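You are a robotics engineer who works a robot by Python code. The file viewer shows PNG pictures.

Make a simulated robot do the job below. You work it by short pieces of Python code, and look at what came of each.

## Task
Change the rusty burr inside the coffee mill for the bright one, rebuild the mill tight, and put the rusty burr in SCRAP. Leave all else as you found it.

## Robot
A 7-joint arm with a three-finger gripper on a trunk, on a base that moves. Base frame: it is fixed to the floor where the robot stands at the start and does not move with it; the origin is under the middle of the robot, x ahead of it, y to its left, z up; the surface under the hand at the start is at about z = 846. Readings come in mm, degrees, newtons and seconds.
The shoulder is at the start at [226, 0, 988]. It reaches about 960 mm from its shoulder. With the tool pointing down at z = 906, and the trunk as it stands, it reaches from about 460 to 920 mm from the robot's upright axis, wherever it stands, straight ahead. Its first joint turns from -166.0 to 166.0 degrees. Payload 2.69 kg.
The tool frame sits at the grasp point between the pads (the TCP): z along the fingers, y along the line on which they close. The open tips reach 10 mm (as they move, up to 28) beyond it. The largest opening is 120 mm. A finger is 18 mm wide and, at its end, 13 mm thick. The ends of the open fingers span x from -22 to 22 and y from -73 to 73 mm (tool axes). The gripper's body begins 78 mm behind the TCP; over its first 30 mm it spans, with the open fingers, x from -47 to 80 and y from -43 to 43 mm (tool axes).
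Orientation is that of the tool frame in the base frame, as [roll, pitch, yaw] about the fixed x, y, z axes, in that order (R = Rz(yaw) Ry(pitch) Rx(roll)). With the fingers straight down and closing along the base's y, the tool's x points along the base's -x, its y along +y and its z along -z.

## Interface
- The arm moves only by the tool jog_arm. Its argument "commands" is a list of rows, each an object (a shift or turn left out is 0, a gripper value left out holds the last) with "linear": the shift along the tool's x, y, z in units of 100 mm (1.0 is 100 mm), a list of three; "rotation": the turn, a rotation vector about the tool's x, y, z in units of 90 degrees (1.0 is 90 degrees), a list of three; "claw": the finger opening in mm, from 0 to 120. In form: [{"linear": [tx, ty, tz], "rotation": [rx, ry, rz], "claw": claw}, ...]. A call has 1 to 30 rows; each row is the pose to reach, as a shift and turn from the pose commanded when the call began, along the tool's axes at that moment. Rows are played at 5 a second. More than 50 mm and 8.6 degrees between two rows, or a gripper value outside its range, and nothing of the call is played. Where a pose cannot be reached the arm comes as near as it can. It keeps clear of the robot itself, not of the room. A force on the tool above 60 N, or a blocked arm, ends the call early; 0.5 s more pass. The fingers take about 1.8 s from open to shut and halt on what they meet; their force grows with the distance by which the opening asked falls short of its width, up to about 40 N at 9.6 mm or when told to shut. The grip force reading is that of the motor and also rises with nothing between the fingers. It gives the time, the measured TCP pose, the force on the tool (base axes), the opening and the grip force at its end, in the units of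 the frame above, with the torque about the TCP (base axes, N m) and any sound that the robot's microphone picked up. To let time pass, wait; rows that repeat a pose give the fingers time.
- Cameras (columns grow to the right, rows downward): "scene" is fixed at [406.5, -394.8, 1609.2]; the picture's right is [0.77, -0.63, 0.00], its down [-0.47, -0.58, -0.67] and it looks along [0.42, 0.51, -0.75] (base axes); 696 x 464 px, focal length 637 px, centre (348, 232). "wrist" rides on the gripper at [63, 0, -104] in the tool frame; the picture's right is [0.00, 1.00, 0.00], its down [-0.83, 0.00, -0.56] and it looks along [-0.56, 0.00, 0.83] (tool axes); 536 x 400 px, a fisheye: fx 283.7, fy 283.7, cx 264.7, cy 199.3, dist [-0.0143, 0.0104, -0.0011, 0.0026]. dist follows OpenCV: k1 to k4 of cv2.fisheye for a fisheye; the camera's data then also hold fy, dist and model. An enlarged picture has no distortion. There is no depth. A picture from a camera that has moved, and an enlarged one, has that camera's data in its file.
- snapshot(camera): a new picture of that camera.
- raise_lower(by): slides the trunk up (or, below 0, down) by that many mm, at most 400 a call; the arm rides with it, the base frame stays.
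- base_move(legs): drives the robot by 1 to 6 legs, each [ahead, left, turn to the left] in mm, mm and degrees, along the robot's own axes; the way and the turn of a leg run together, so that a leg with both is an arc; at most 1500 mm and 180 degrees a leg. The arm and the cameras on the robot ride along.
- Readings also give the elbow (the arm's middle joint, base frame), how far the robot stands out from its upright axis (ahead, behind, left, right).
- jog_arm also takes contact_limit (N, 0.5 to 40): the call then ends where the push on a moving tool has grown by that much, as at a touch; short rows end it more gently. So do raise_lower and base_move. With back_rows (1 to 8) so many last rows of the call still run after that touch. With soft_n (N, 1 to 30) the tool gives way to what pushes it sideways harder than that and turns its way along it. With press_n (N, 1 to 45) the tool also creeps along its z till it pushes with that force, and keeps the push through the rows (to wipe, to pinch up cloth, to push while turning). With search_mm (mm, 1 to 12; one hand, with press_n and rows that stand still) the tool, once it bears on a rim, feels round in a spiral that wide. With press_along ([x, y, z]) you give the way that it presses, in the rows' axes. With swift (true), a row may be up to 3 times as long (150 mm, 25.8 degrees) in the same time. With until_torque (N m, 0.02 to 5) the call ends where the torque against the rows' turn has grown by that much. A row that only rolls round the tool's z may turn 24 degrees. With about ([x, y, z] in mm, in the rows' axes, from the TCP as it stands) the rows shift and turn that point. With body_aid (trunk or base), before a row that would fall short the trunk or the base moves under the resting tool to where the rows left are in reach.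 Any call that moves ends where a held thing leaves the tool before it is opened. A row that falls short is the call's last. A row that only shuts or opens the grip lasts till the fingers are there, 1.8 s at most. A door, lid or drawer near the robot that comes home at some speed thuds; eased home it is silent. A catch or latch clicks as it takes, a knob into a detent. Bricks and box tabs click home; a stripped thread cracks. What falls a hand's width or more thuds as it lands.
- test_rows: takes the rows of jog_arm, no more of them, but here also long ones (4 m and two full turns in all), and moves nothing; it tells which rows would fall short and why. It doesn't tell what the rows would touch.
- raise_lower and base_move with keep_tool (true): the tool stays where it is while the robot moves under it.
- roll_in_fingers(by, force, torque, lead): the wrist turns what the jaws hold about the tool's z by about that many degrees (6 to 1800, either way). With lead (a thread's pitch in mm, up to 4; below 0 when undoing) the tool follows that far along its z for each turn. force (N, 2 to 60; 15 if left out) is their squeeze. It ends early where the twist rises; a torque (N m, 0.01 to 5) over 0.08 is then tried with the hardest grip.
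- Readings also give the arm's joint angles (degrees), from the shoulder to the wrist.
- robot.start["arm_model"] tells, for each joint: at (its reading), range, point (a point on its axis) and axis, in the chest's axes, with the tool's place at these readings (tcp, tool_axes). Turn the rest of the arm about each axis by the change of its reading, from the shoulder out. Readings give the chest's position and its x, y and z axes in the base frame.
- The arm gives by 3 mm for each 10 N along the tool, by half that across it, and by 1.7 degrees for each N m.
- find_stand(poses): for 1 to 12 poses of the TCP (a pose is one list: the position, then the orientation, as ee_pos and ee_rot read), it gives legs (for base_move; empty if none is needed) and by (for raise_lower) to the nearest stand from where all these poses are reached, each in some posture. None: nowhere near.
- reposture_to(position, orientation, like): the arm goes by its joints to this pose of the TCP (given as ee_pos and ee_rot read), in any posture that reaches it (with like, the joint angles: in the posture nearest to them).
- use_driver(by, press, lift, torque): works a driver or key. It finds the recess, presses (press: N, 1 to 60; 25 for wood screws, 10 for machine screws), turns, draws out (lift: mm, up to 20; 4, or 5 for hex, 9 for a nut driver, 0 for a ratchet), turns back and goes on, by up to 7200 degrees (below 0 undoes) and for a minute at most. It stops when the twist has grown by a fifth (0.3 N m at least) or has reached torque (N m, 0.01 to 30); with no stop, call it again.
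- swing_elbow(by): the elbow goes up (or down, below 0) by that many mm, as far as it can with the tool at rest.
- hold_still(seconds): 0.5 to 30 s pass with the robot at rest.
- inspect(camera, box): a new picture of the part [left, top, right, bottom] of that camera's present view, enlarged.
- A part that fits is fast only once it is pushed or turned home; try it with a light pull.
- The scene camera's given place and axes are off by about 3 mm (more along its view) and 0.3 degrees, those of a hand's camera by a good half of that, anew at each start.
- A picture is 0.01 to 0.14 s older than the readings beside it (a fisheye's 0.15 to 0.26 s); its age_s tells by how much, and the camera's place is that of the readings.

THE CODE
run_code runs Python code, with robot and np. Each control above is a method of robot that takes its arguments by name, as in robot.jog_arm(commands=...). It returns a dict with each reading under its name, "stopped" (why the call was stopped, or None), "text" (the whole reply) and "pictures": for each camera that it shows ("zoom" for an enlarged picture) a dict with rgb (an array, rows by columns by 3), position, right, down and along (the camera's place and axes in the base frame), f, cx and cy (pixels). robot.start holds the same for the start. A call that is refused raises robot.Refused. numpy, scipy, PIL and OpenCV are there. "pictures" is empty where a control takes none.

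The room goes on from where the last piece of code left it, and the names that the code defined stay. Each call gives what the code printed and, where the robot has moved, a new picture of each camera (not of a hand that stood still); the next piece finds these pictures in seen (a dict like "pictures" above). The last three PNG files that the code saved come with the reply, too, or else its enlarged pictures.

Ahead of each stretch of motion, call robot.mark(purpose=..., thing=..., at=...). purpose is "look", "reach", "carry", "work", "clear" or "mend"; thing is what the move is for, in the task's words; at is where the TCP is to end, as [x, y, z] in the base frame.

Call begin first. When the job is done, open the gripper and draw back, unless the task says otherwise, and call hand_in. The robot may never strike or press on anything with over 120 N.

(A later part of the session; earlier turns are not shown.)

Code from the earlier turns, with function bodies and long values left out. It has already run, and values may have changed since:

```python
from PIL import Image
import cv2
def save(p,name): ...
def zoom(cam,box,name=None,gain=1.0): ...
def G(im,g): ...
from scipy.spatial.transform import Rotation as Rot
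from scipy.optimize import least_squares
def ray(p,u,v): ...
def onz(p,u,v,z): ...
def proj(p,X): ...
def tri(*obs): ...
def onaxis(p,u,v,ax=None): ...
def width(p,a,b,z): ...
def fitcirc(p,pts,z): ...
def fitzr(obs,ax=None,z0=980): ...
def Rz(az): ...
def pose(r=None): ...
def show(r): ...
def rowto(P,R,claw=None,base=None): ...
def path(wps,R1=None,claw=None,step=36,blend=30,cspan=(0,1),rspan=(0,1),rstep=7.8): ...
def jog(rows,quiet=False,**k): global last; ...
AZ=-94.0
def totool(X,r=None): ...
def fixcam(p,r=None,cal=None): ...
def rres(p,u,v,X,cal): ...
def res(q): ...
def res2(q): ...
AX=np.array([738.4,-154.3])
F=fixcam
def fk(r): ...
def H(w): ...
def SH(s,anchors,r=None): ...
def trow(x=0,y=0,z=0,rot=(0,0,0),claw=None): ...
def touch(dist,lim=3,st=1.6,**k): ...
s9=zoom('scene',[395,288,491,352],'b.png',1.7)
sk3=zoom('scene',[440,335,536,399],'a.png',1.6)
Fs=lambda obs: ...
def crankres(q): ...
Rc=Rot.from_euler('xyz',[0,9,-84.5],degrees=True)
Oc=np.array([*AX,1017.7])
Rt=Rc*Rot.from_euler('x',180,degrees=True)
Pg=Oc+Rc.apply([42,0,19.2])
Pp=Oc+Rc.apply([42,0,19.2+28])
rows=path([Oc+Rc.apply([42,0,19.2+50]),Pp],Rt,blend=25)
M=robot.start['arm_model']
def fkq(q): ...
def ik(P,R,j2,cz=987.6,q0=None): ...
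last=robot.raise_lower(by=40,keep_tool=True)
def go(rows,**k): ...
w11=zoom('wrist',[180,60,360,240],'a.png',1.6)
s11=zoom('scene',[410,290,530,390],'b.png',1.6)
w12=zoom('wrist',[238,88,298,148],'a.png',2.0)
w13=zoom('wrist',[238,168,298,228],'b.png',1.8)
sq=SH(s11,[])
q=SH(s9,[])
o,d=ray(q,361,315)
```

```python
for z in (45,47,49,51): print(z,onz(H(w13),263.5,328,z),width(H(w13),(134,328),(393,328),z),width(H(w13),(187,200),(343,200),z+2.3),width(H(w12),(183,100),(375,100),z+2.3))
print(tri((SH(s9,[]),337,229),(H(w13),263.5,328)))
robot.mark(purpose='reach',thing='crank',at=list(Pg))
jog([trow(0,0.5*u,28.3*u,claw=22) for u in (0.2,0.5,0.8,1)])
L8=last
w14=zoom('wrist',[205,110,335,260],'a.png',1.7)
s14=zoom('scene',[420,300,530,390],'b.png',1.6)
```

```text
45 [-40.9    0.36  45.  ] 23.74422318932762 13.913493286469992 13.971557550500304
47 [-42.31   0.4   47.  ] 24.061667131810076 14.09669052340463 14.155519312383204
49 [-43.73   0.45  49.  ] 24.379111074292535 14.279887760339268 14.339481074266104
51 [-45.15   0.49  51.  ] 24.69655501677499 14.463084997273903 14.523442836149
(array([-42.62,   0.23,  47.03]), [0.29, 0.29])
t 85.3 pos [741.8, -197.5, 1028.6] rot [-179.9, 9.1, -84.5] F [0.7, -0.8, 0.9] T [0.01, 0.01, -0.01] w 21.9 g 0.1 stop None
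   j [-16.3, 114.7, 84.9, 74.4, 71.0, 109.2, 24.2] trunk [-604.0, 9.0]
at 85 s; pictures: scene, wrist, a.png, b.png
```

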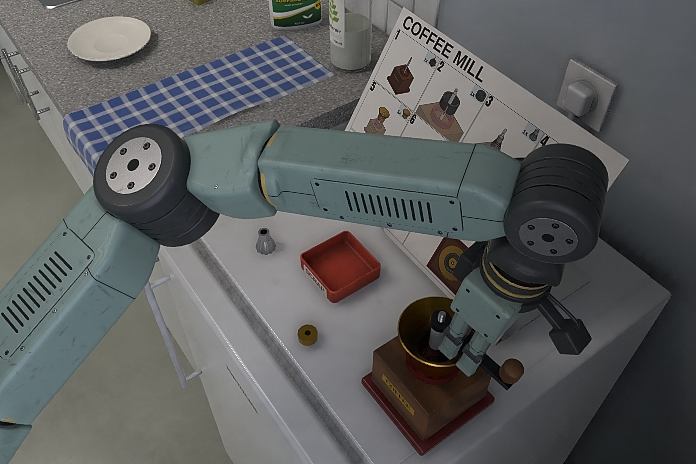

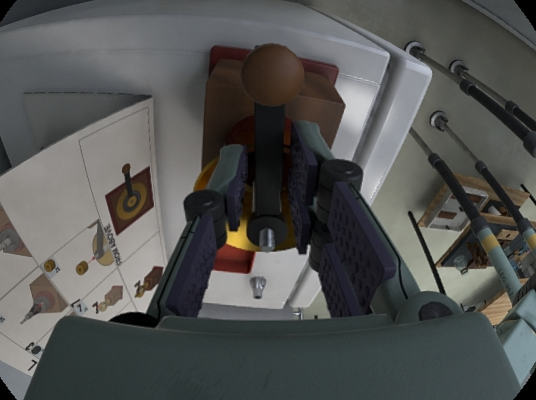

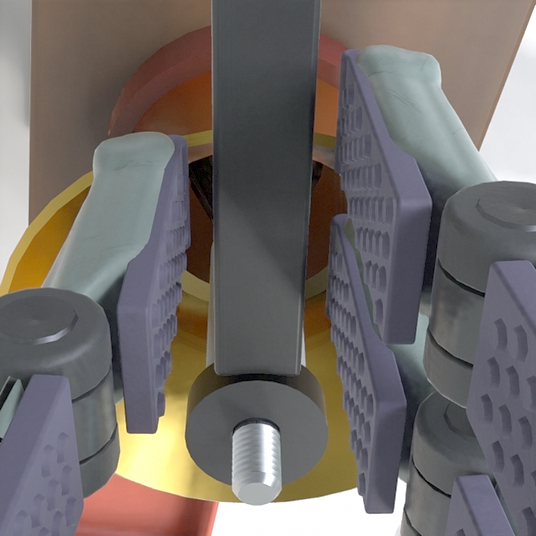

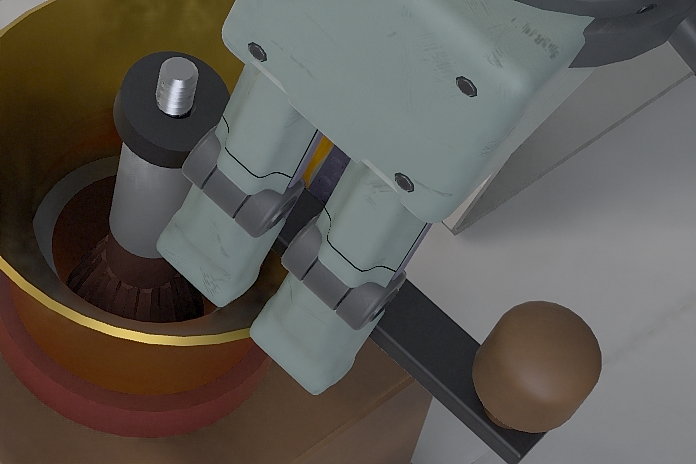

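```python
for z in (17,18,19): print(z,onz(H(w14),257,436,z),width(H(w14),(186,436),(328,436),z))
robot.mark(purpose='work',thing='crank (lift it off the shaft)',at=[742.5,-196.6,1062])
jog([trow(claw=0)])
up=pose()[1].inv().apply([0,0,1.])
jog([trow(*(up*u),rot=(0,9.1*u,0)) for u in (0.25,0.5,0.75,1)],about=[-42.5,0,22])
L9=last
w15=zoom('wrist',[205,110,335,260],'a.png',1.7)
s15=zoom('scene',[395,288,491,352],'b.png',1.6)
if np.linalg.norm(last['wrist_force'])<6:
    jog([trow(0,0,-z) for z in (3,7,12,17,22)],contact_limit=6)
    L10=last
    w16=zoom('wrist',[205,110,335,260],'c.png',1.7)
    s16=zoom('scene',[395,288,491,352])
```

```text
17 [-39.22  -0.06  17.  ] 23.431535840270232
18 [-40.08  -0.04  18.  ] 23.624235219401214
19 [-40.94  -0.01  19.  ] 23.816934598532193
t 86.3 pos [742.0, -197.5, 1028.6] rot [-179.8, 9.1, -84.5] F [0.8, 0.0, -1.0] T [0.02, -0.04, -0.06] w 14.0 g 39.9 stop None
   j [-16.4, 114.7, 84.9, 74.4, 71.0, 109.1, 24.3] trunk [-604.0, 9.0]
   > mean force: [0.45, -0.04, -0.07]
t 87.6 pos [743.3, -195.1, 1038.2] rot [179.7, 0.1, -84.6] F [1.1, 0.0, -0.1] T [-0.02, 0.0, 0.01] w 14.0 g 40.0 stop None
   j [-21.8, 113.2, 79.7, 77.5, 68.8, 104.3, 24.0] trunk [-604.0, 9.0]
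t 89.1 pos [742.7, -195.1, 1063.5] rot [179.8, 0.2, -84.5] F [-0.6, 0.4, -1.1] T [0.01, 0.03, -0.01] w 14.0 g 40.0 stop None
   j [-20.8, 114.9, 79.0, 74.6, 67.9, 106.4, 25.1] trunk [-604.0, 9.0]
at 89 s; pictures: scene, wrist, a.png, b.png, c.png
```

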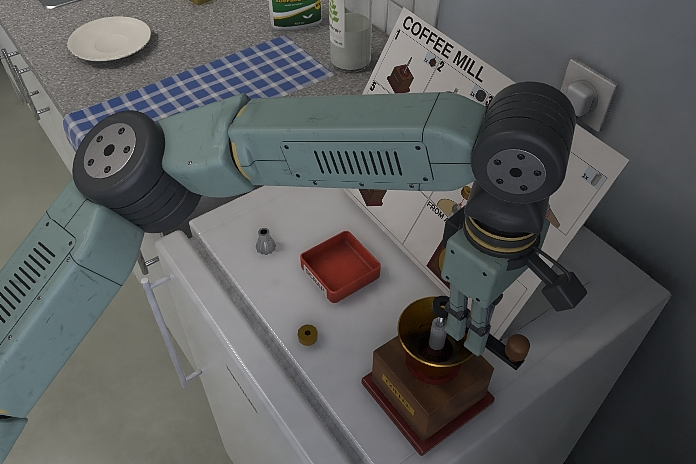

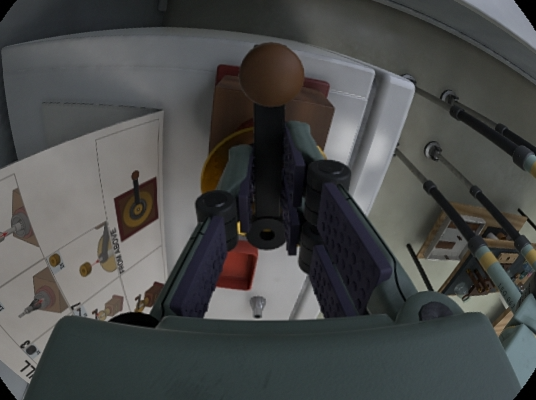

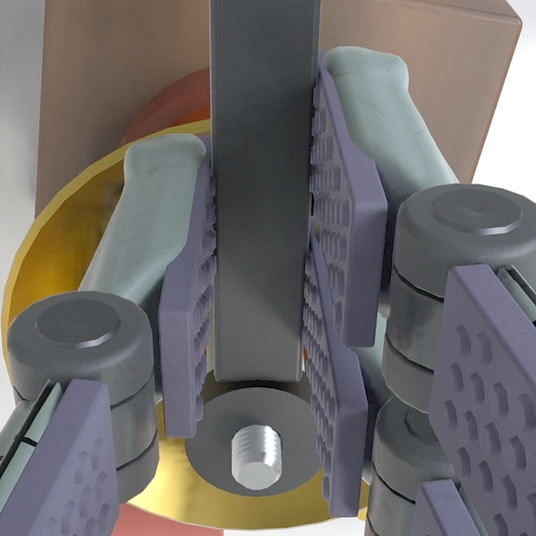

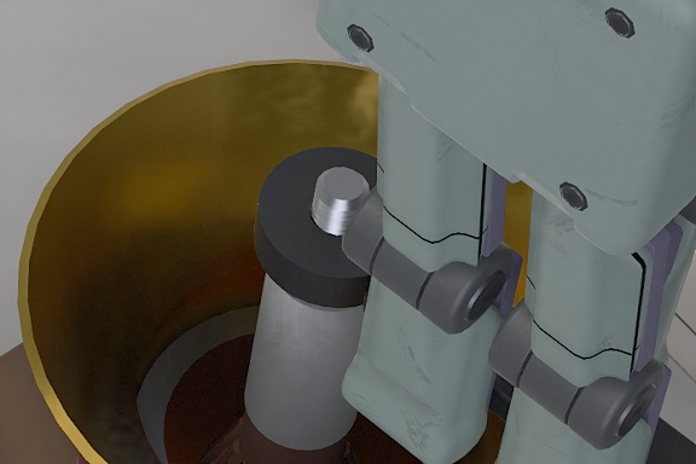

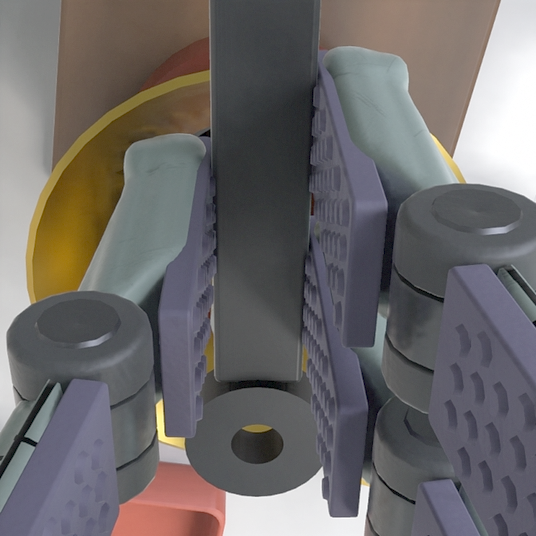

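```python
CR=np.array([668.,108.])
p,R=pose()
robot.mark(purpose='carry',thing='crank (set it aside)',at=[*CR,878])
go(path([[p[0],p[1],1092],[*CR,1075],[*CR,885]],Rz(AZ),blend=[22,110],rspan=(0.1,0.8)))
touch(12,st=1.5)
L11=last
w17=zoom('wrist',[205,110,335,260],'a.png',1.5)
s17=zoom('scene',[395,288,491,352],'b.png',1.6)
s17b=zoom('scene',[215,245,335,325],'c.png',1.4)
```

```text
t 92.6 pos [669.6, 109.5, 882.2] rot [-179.8, -0.1, -94.0] F [0.1, 0.8, -0.7] T [0.0, -0.04, 0.04] w 14.0 g 40.2 stop None
   j [-70.5, 99.7, 82.9, 111.4, 78.5, 92.8, 52.2] trunk [-604.0, 9.0]
t 94.0 pos [669.3, 108.3, 878.7] rot [-179.9, -0.1, -94.0] F [-0.4, -0.1, -0.1] T [0.0, 0.01, -0.01] w 14.0 g 39.7 stop stopped in row 4: the force on the tool changed by as much as was asked; the commanded pose now lies on the row's line, as far along as the tool got
   j [-70.5, 99.4, 83.3, 111.6, 78.9, 92.5, 52.2] trunk [-603.0, 10.0]
   > stopped in row 4: the force on the tool changed by as much as was asked; the commanded pose now lies on the row's line, as far along as the tool got
at 94 s; pictures: scene, wrist, a.png, b.png, c.png
```

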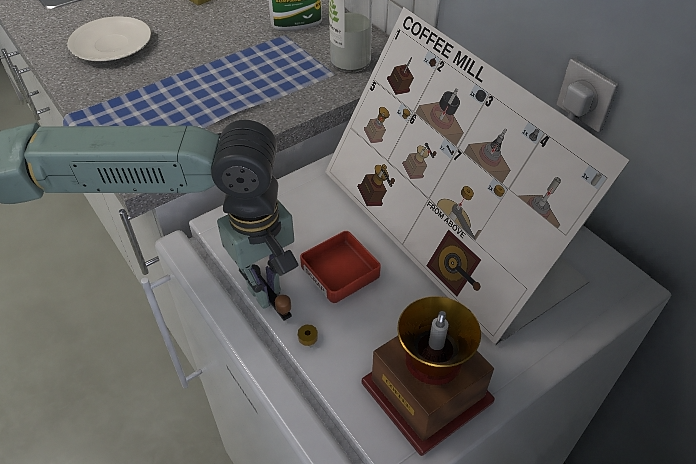

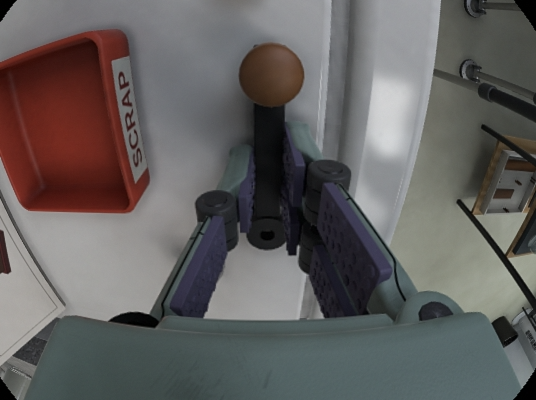

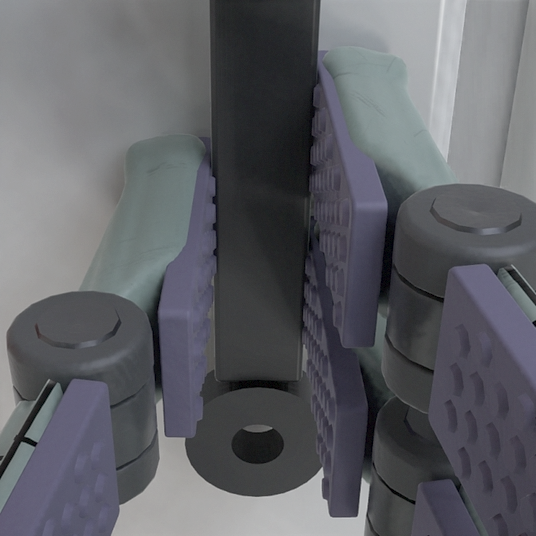

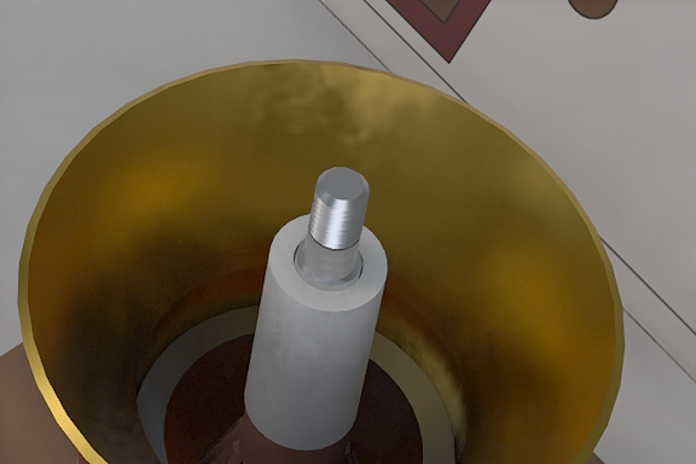

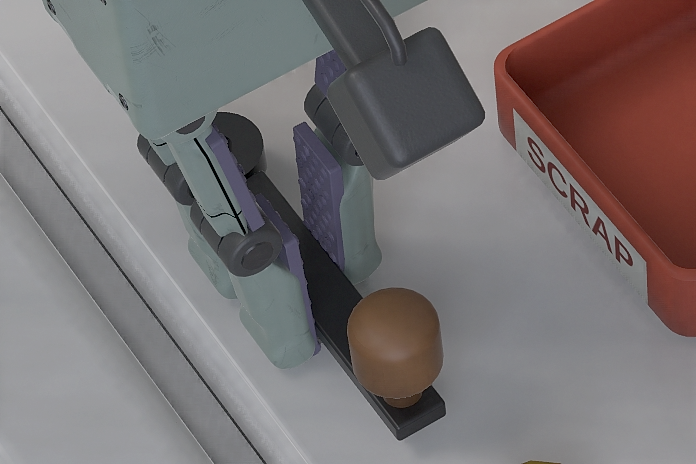

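```python
robot.mark(purpose='clear',thing='crank',at=[*CR,930])
jog([trow(claw=26)])
robot.mark(purpose='reach',thing='hopper',at=[*AX,1004])
go(path([[*CR,1085],[*AX,1100],[*AX,1035]],Rz(AZ),claw=110,blend=[110,50],cspan=(0.15,1)))
L12=last
w18=zoom('wrist',[150,60,390,260],'a.png',1.5)
s18=zoom('scene',[370,260,520,360],'b.png',1.5)
scr=zoom('scene',[215,245,335,325],'c.png',1.4)
```

```text
t 94.5 pos [668.2, 108.5, 878.0] rot [-179.8, -0.1, -94.0] F [1.7, 0.0, 1.9] T [0.02, 0.01, -0.03] w 25.8 g 0.1 stop None
   j [-70.5, 99.5, 83.3, 111.6, 78.8, 92.6, 52.2] trunk [-603.0, 10.0]
   > mean force: [0.56, 0.37, 1.29]
t 98.2 pos [736.9, -156.9, 1035.0] rot [-179.9, 0.0, -94.0] F [-0.4, -1.0, 0.3] T [-0.01, -0.01, 0.03] w 110.0 g 0.1 stop None
   j [-28.8, 116.4, 82.0, 82.6, 64.6, 100.5, 36.0] trunk [-603.0, 10.0]
at 98 s; pictures: scene, wrist, a.png, b.png, c.png
```

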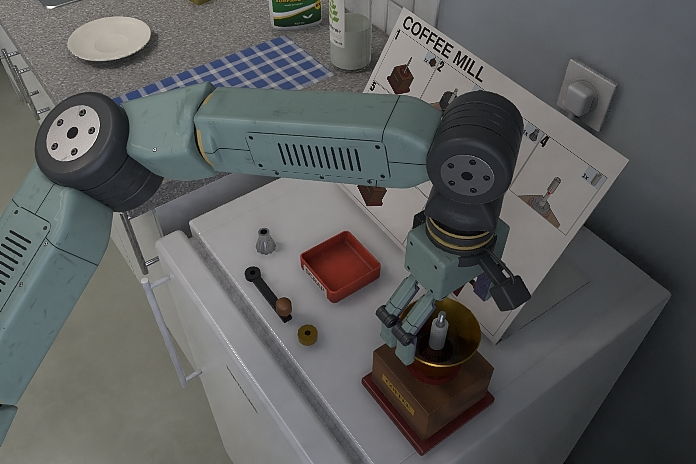

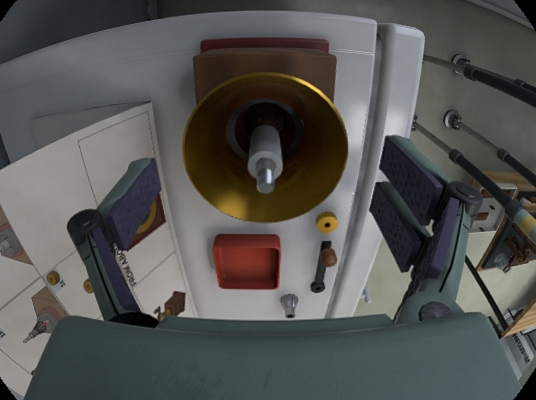

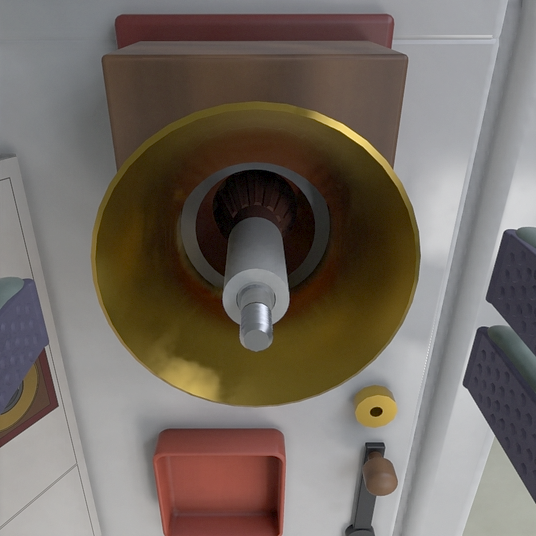

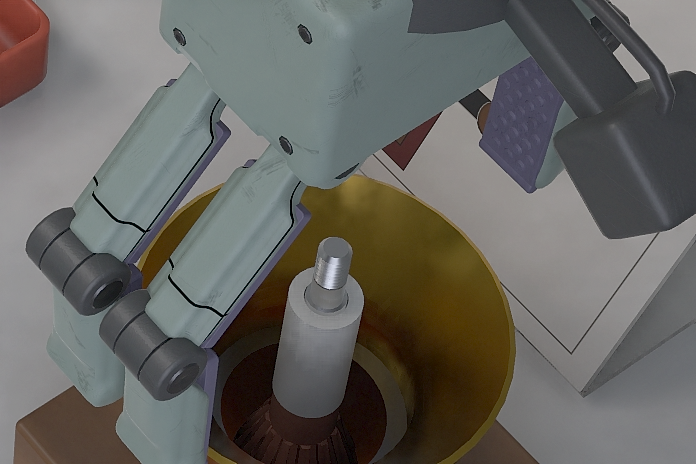

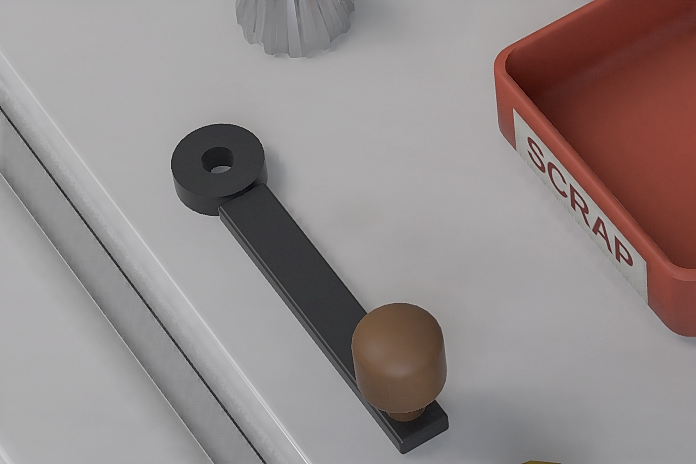

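```python
from scipy.ndimage import map_coordinates,gaussian_filter
def edgefit(cam,c,z,r,span=2.0,angs=None,name=None,it=2):
    """fit a level circle at height z (camera's own frame) to the strongest edges near the guess"""
    im=gaussian_filter(cam['rgb'].astype(float),(0.8,0.8,0)); c=np.array(c,float)
    angs=np.radians(np.arange(0,360,4) if angs is None else np.array(angs))
    for k in range(it):
        P=[];ds=np.linspace(-span,span,81)
        for a in angs:
            e=np.array([np.cos(a),np.sin(a)]); X=np.c_[c+np.outer(r+ds,e),np.full(len(ds),z)]
            uv=proj(cam,X)
            if uv.min()<1 or uv[:,0].max()>im.shape[1]-2 or uv[:,1].max()>im.shape[0]-2: continue
            v=np.stack([map_coordinates(im[...,j],[uv[:,1],uv[:,0]],order=1) for j in range(3)],1)
            g=np.linalg.norm(np.gradient(gaussian_filter(v,(1.5,0)),axis=0),axis=1); P.append(X[np.argmax(g),:2])
        P=np.array(P)
        s=least_squares(lambda q:np.linalg.norm(P-q[:2],axis=1)-q[2],[*c,r],loss='cauchy',f_scale=0.12); c,r=s.x[:2],s.x[2]; span=max(0.5,span*0.5)
    if name:
        o=G(cam['rgb'],1.5).copy()
        for u,v in proj(cam,np.c_[c+r*np.c_[np.cos(angs),np.sin(angs)],np.full(len(angs),z)]): cv2.circle(o,(int(round(u)),int(round(v))),1,(0,255,0),-1)
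        Image.fromarray(o).save(name)
    return c,r,float(np.mean(np.abs(s.fun)<0.25))
def sized(cam,c,z,r,rtrue):
    o=np.array(cam['position']); return o+(np.r_[c,z]-o)*rtrue/r
c,r,e=fitcirc(H(w18),[(92,258),(420,258),(256,101),(256,407)],38); print(c,r,e, sized(H(w18),c,38,r,47.2))
print('shaft',tri((SH(s18,[]),335,248),(H(w18),257,340)))
print('scene rim',edgefit(F(s17),AX,997.2,47.6,span=0.7))
print('scene sleeve top',[ (z,edgefit(F(s17),AX,z,9,span=1)) for z in (1010,)])
w19=zoom('wrist',[235,140,295,200],'a.png',1.5)
c,r,e=edgefit(H(w19),(-1,-1.5),25,9,span=2,name='a.png'); print('sleeve',c,r,e,sized(H(w19),c,25,r,9))
```

```text
[-2.13 -1.14] 46.88341785840041 0.10947497472826302 [-2.59 -1.12 38.96]
shaft (array([-2.65, -1.29,  5.11]), [0.26, 0.26])
scene rim (array([ 738.44, -154.22]), np.float64(47.0618160779897), 0.9523809523809523)
scene sleeve top [(1010, (array([ 738.08, -154.51]), np.float64(9.0295664975006), 0.8666666666666667))]
sleeve [-1.76 -1.38] 8.959298910874807 0.8222222222222222 [-2.07 -1.37 25.59]
at 98 s; pictures: a.png
```

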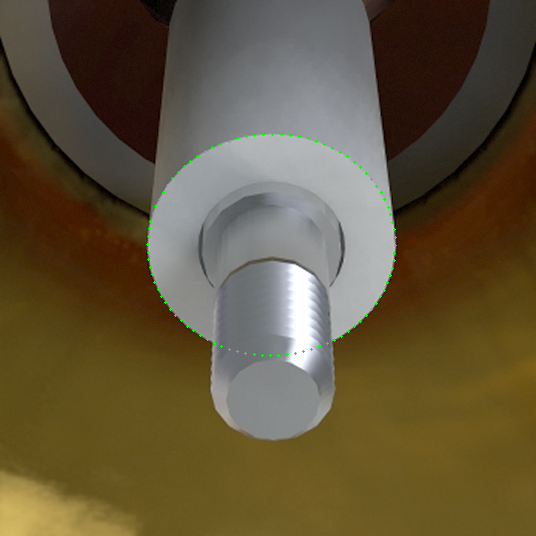

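```python
robot.mark(purpose='reach',thing='hopper',at=[*AX,1004])
jog([trow(-2.4*min(1,u*1.5),-1.3*min(1,u*1.5),31*u,claw=104) for u in (0.2,0.5,0.8,1)]+[trow(-2.4,-1.3,31,claw=104),trow(-2.4,-1.3,31,claw=88)])
L13=last
w20=zoom('wrist',[140,70,400,290],'a.png',1.5)
robot.mark(purpose='work',thing='hopper (lift it off)',at=[*AX,1030])
jog([trow(0,0,-z) for z in (2,5,9,14,19,24)],contact_limit=12)
L14=last
w21=zoom('wrist',[140,70,400,290],'b.png',1.5)
s21=zoom('scene',[365,280,515,400],'c.png',1.7)
```

```text
t 100.1 pos [737.9, -151.5, 1003.7] rot [180.0, 0.0, -94.0] F [1.4, 0.0, 0.0] T [0.02, 0.01, 0.01] w 93.2 g 16.2 stop None
   j [-30.0, 114.1, 83.5, 85.8, 66.3, 97.8, 35.3] trunk [-603.0, 10.0]
   > mean force: [0.47, -0.18, -0.02]
t 101.8 pos [740.1, -154.0, 1028.5] rot [180.0, 0.1, -94.1] F [-0.1, -0.6, -1.1] T [-0.01, 0.01, 0.02] w 93.2 g 15.9 stop None
   j [-29.1, 115.7, 82.4, 82.9, 65.2, 100.1, 36.3] trunk [-603.0, 10.0]
at 102 s; pictures: scene, wrist, a.png, b.png, c.png
```

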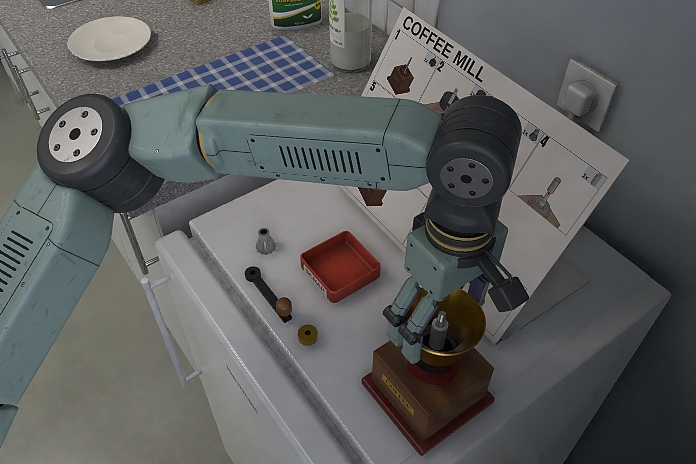

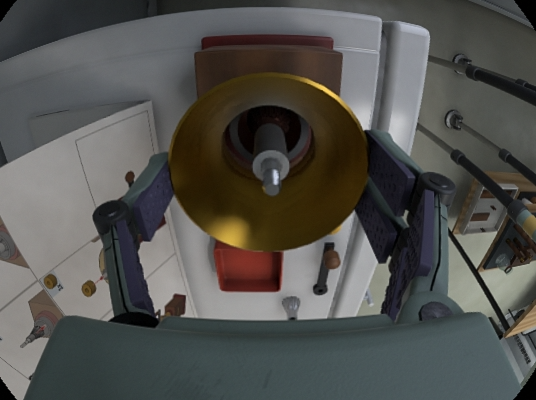

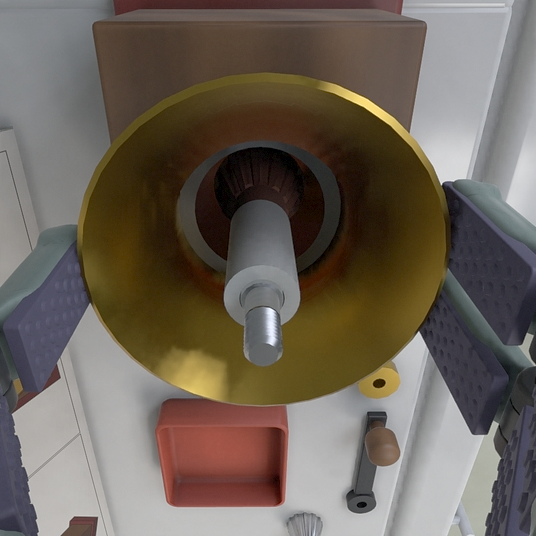

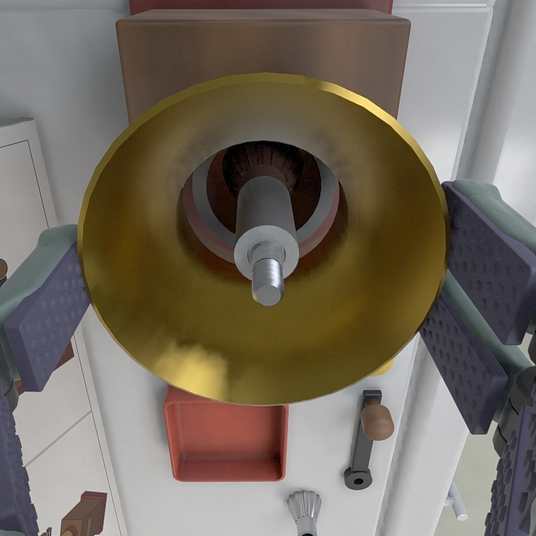

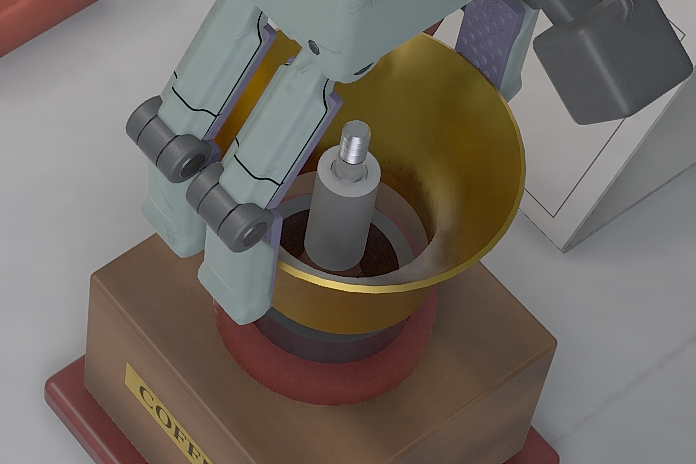

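```python
HP=np.array([775.,-33.])
p,R=pose()
robot.mark(purpose='carry',thing='hopper (set it aside)',at=[*HP,911])
go(path([[p[0],p[1],1122],[*HP,1122],[*HP,920]],Rz(AZ),blend=[24,55],step=30))
touch(18,st=1.6)
L15=last
w22=zoom('wrist',[140,70,400,290],'a.png',1.5)
s22=zoom('scene',[365,280,515,400],'b.png',1.7)
```

```text
t 105.4 pos [772.5, -31.4, 920.0] rot [180.0, 0.1, -94.0] F [0.0, 0.6, -1.6] T [-0.02, -0.01, 0.02] w 93.2 g 16.0 stop None
   j [-42.7, 106.1, 87.2, 89.0, 74.1, 93.0, 46.9] trunk [-603.0, 10.0]
t 107.9 pos [773.3, -32.2, 908.2] rot [180.0, 0.0, -94.0] F [-0.1, -0.7, 0.1] T [-0.03, 0.0, -0.02] w 93.2 g 15.8 stop stopped in row 10: the force on the tool changed by as much as was asked; the commanded pose now lies on the row's line, as far along as the tool got
   j [-42.5, 105.1, 88.2, 89.5, 75.0, 92.0, 46.5] trunk [-604.0, 10.0]
   > stopped in row 10: the force on the tool changed by as much as was asked; the commanded pose now lies on the row's line, as far along as the tool got
at 108 s; pictures: scene, wrist, a.png, b.png
```

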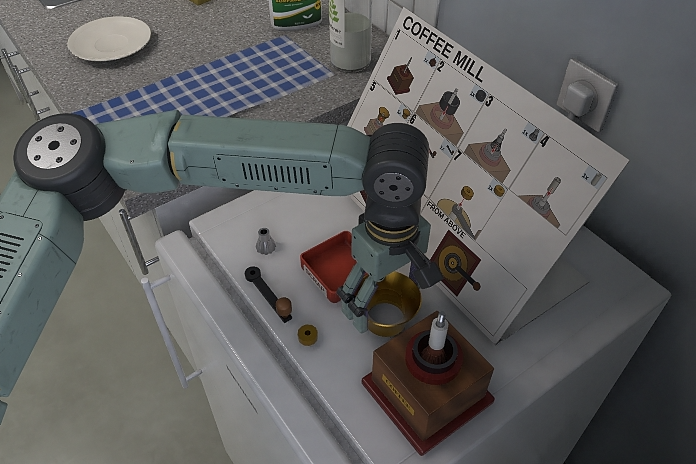

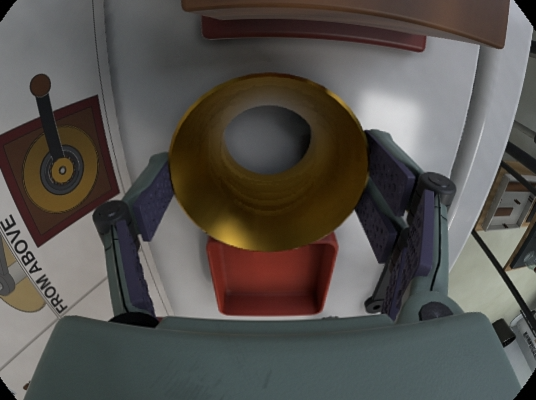

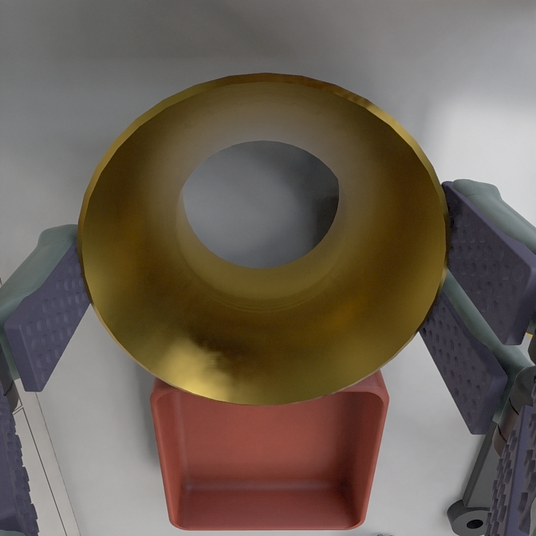

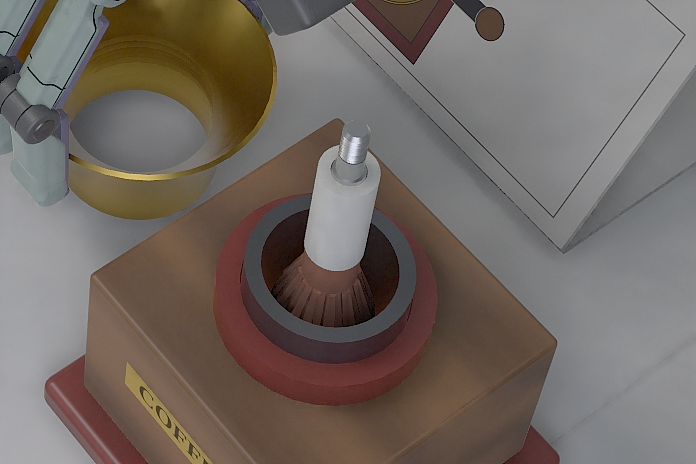

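```python
sref=zoom('scene',[385,305,491,385],'c.png',1.7)
robot.mark(purpose='clear',thing='hopper',at=[*HP,960])
jog([trow(claw=105)])
robot.mark(purpose='reach',thing='sleeve',at=[*AX,1015])
p,R=pose()
go(path([[p[0],p[1],1090],[*AX,1090],[*AX,1015]],Rz(AZ),claw=34,blend=[60,26],cspan=(0.17,1),step=26))
L16=last
w23=zoom('wrist',[215,140,325,250],'a.png',1.5)
shp=zoom('scene',[345,265,441,345],'b.png',1.6)
c,r,e=edgefit(H(w23),(0,0),5,9,span=3,it=3,name='a.png'); print('sleeve',c,r,e,sized(H(w23),c,5,r,9))
```

```text
t 108.7 pos [772.9, -32.0, 908.0] rot [180.0, 0.0, -94.0] F [0.4, 0.4, 0.7] T [-0.01, 0.0, -0.02] w 105.5 g 0.1 stop None
   j [-42.6, 105.1, 88.1, 89.7, 75.0, 91.9, 46.5] trunk [-604.0, 10.0]
   > mean force: [0.13, 0.12, 0.37]
t 112.3 pos [739.1, -153.7, 1014.9] rot [-179.8, -0.2, -94.1] F [0.1, 0.2, 0.6] T [-0.03, 0.0, 0.02] w 33.5 g 0.1 stop None
   j [-29.8, 114.4, 82.4, 84.9, 66.2, 98.7, 35.3] trunk [-604.0, 10.0]
sleeve [ 1.15 -0.62] 8.930823269498937 0.8444444444444444 [ 0.66 -0.6   5.85]
at 112 s; pictures: scene, wrist, c.png, b.png, a.png
```

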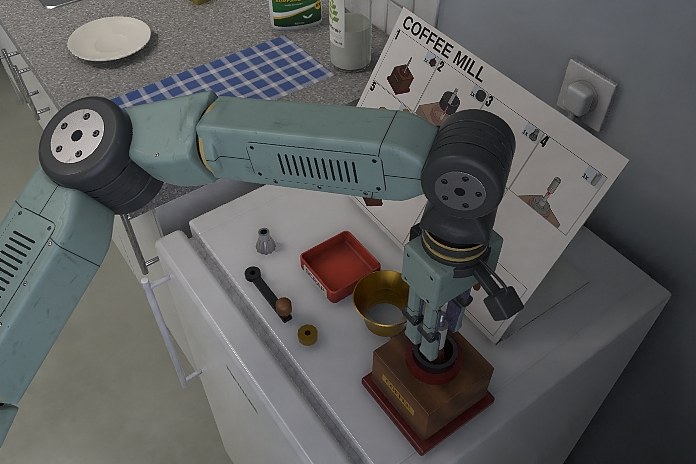

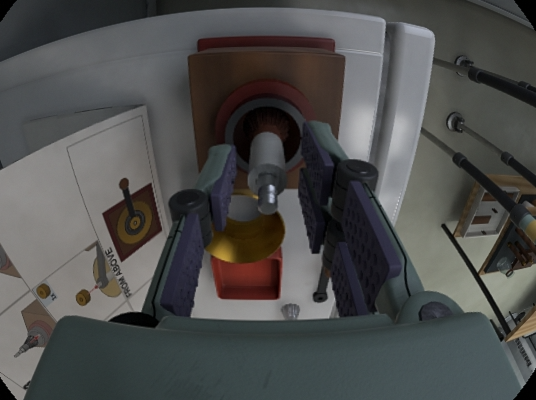

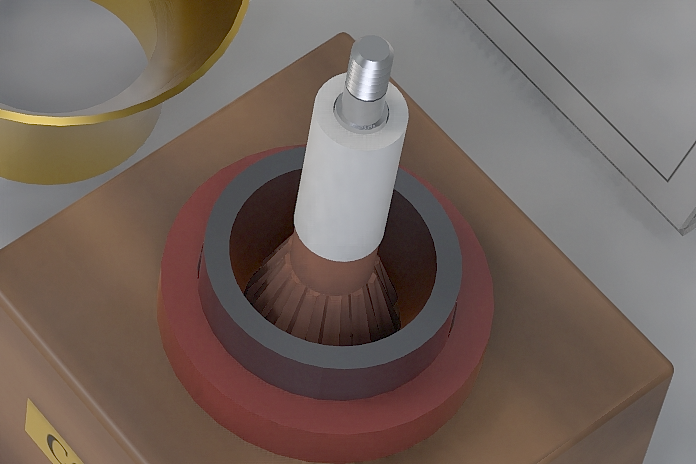

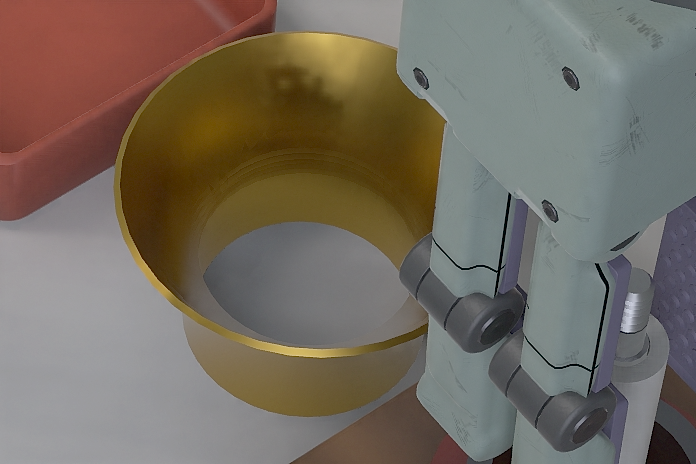

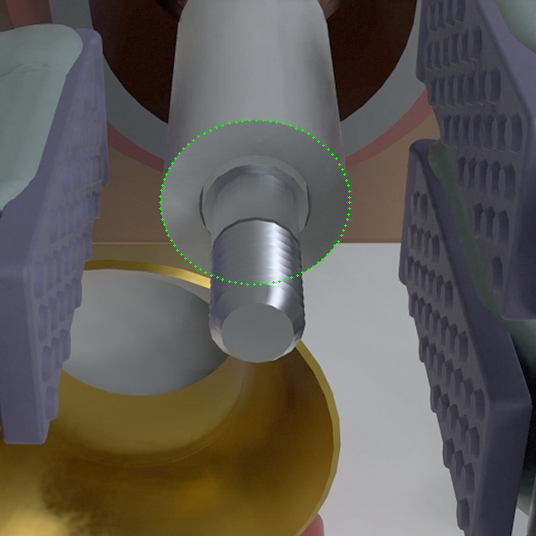

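```python
robot.mark(purpose='work',thing='sleeve (slide it off the shaft)',at=[*AX,1085])
jog([trow(0.4,-1.1,0,claw=26),trow(0.4,-1.1,0,claw=12)])
L17=last
w24=zoom('wrist',[215,110,325,240],'a.png',1.5)
c,r,e=edgefit(H(w24),(0,0.5),5,9,span=2,it=3,name='a.png'); print('sleeve',c,r,e,sized(H(w24),c,5,r,9))
if np.linalg.norm(last['wrist_force'])<6:
    jog([trow(0,0,-z) for z in np.linspace(5,68,14)],contact_limit=6)
    L18=last
    w25=zoom('wrist',[215,110,325,240],'b.png',1.5)
    s25=zoom('scene',[385,270,505,390],'c.png',1.7)
```

```text
t 113.2 pos [738.9, -153.2, 1013.9] rot [-179.8, -0.2, -94.1] F [-0.3, -1.2, 0.9] T [0.0, 0.03, 0.01] w 16.4 g 16.6 stop None
   j [-29.6, 114.3, 82.5, 84.6, 66.2, 98.8, 35.5] trunk [-604.0, 10.0]
sleeve [-0.12  0.51] 9.007901523484376 0.8555555555555555 [-0.06  0.51  4.9 ]
t 116.4 pos [739.4, -154.7, 1083.6] rot [-179.8, -0.2, -94.1] F [-0.1, 1.0, -0.3] T [0.05, 0.02, 0.01] w 16.4 g 16.2 stop None
   j [-27.1, 118.9, 79.7, 76.1, 63.4, 105.3, 38.6] trunk [-604.0, 10.0]
at 116 s; pictures: scene, wrist, a.png, b.png, c.png
```

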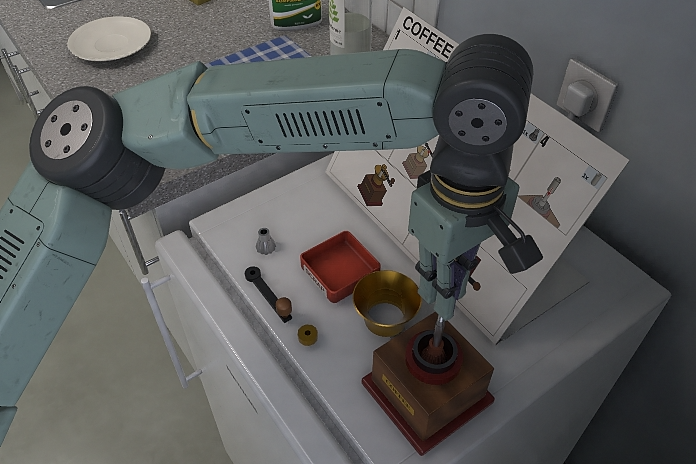

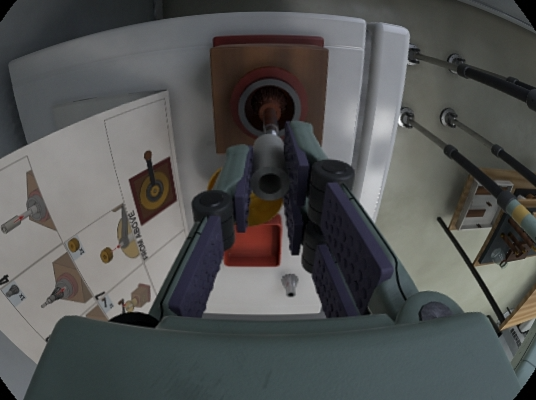

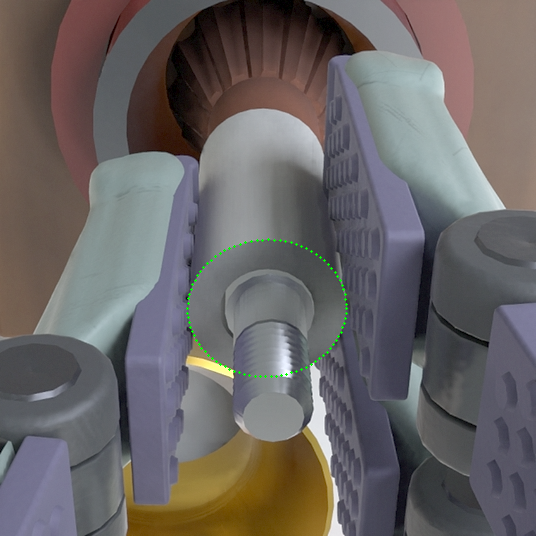

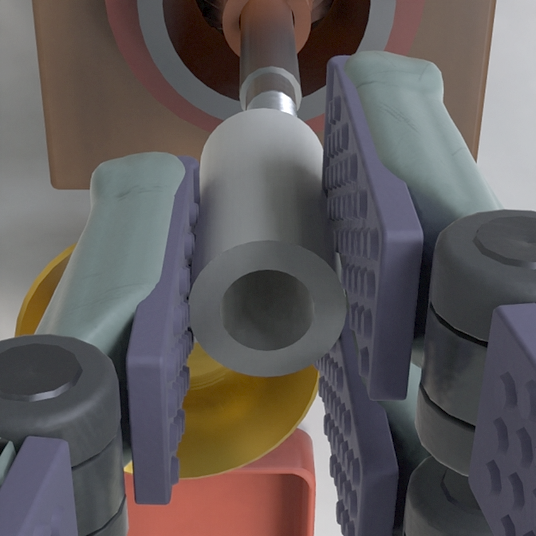

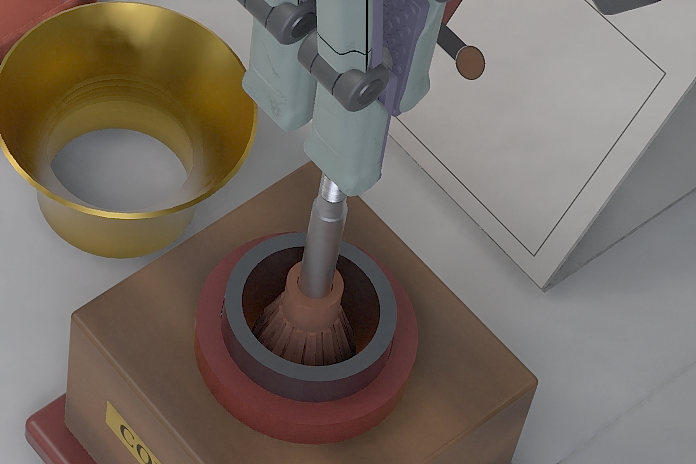

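```python
w25b=zoom('wrist',[230,75,310,155])
SL=np.array([668.,-42.])
p,R=pose()
robot.mark(purpose='carry',thing='sleeve (set it aside)',at=[*SL,897])
go(path([[p[0],p[1],1098],[*SL,1085],[*SL,904]],Rz(AZ),blend=[12,60],step=30))
touch(14,st=1.5)
L19=last
w26=zoom('wrist',[215,110,325,240],'a.png',1.5)
s26=zoom('scene',[385,305,491,385],'b.png',1.7)
s26b=zoom('scene',[290,320,386,384],'c.png',1.4)
```

```text
t 119.5 pos [668.1, -40.9, 903.9] rot [-180.0, 0.0, -94.0] F [0.9, 0.2, 0.3] T [-0.02, -0.03, 0.02] w 16.4 g 16.4 stop None
   j [-53.1, 106.1, 83.2, 112.7, 72.7, 89.9, 33.5] trunk [-604.0, 10.0]
t 122.0 pos [669.5, -40.0, 894.5] rot [-180.0, 0.0, -94.0] F [0.5, 0.0, 2.1] T [-0.04, -0.04, -0.01] w 16.4 g 16.3 stop stopped in row 10: the force on the tool changed by as much as was asked; the commanded pose now lies on the row's line, as far along as the tool got
   j [-53.3, 105.3, 84.3, 113.2, 73.8, 89.1, 33.4] trunk [-603.0, 10.0]
   > stopped in row 10: the force on the tool changed by as much as was asked; the commanded pose now lies on the row's line, as far along as the tool got
at 122 s; pictures: scene, wrist, a.png, b.png, c.png
```

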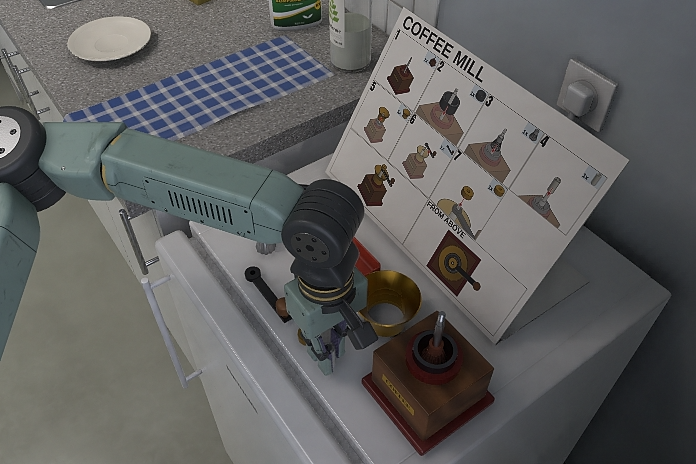

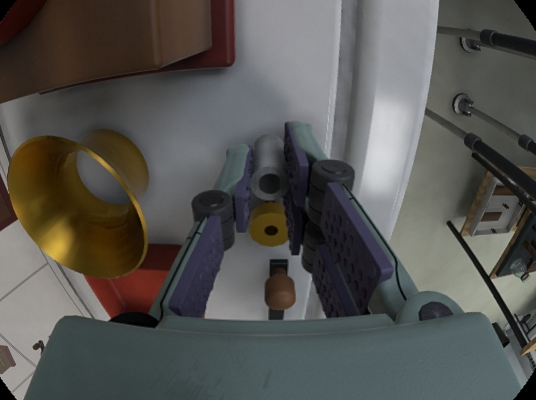

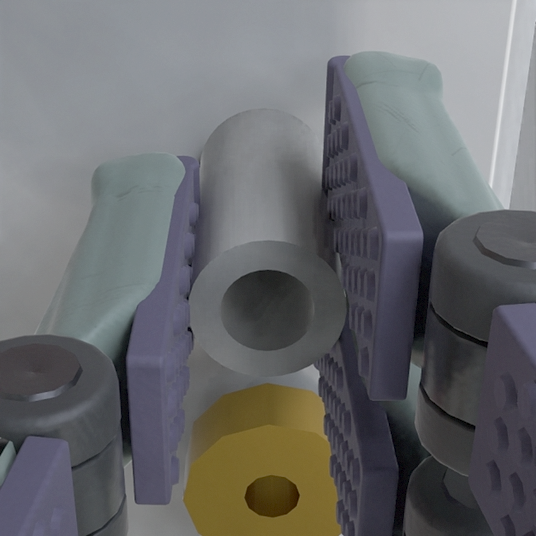

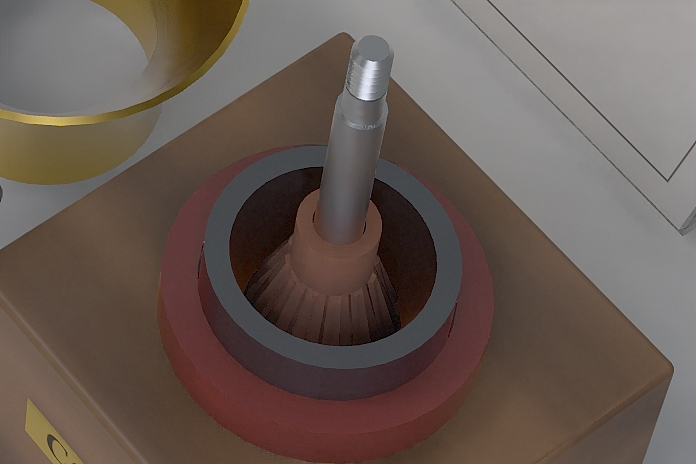

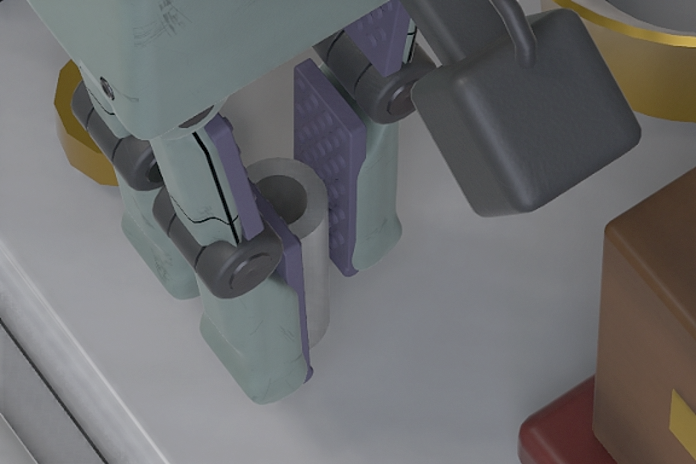

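```python
print('burr top',onaxis(F(s26),339,221),'ring',edgefit(F(s26),AX,958,26.2,span=1))
robot.mark(purpose='clear',thing='sleeve',at=[*SL,950])
jog([trow(claw=32)])
robot.mark(purpose='reach',thing='rusty burr',at=[*AX,988])
p,R=pose()
go(path([[p[0],p[1],1090],[*AX,1090],[*AX,994]],Rz(AZ),blend=[60,26],step=26))
L20=last
w27=zoom('wrist',[205,100,335,240],'a.png',1.5)
ssl=zoom('scene',[290,320,386,384],'c.png',1.4)
c,r,e=edgefit(H(w27),(0,0),36,26.2,span=2.4,it=3,name='b.png'); print('ring',c,r,e,sized(H(w27),c,36,r,26.2))
```

```text
burr top [ 738.36 -154.25  969.61] ring (array([ 737.8 , -154.59]), np.float64(26.016137194952524), 0.9666666666666667)
t 122.8 pos [668.7, -39.7, 893.3] rot [179.9, 0.0, -94.0] F [-0.2, -0.5, 0.8] T [0.02, 0.03, 0.02] w 31.4 g 0.0 stop None
   j [-53.2, 105.3, 84.3, 113.0, 73.8, 89.1, 33.5] trunk [-603.0, 10.0]
   > mean force: [-0.01, 0.09, -0.15]
t 126.8 pos [737.9, -155.2, 992.5] rot [-180.0, 0.0, -94.0] F [-0.6, -0.2, -0.1] T [-0.02, 0.02, -0.03] w 31.4 g 0.1 stop None
   j [-29.9, 112.9, 83.7, 86.6, 67.4, 97.2, 34.6] trunk [-603.0, 10.0]
ring [0.08 0.31] 25.86133834601629 0.6777777777777778 [-0.77  0.35 37.84]
at 127 s; pictures: scene, wrist, a.png, c.png, b.png
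```

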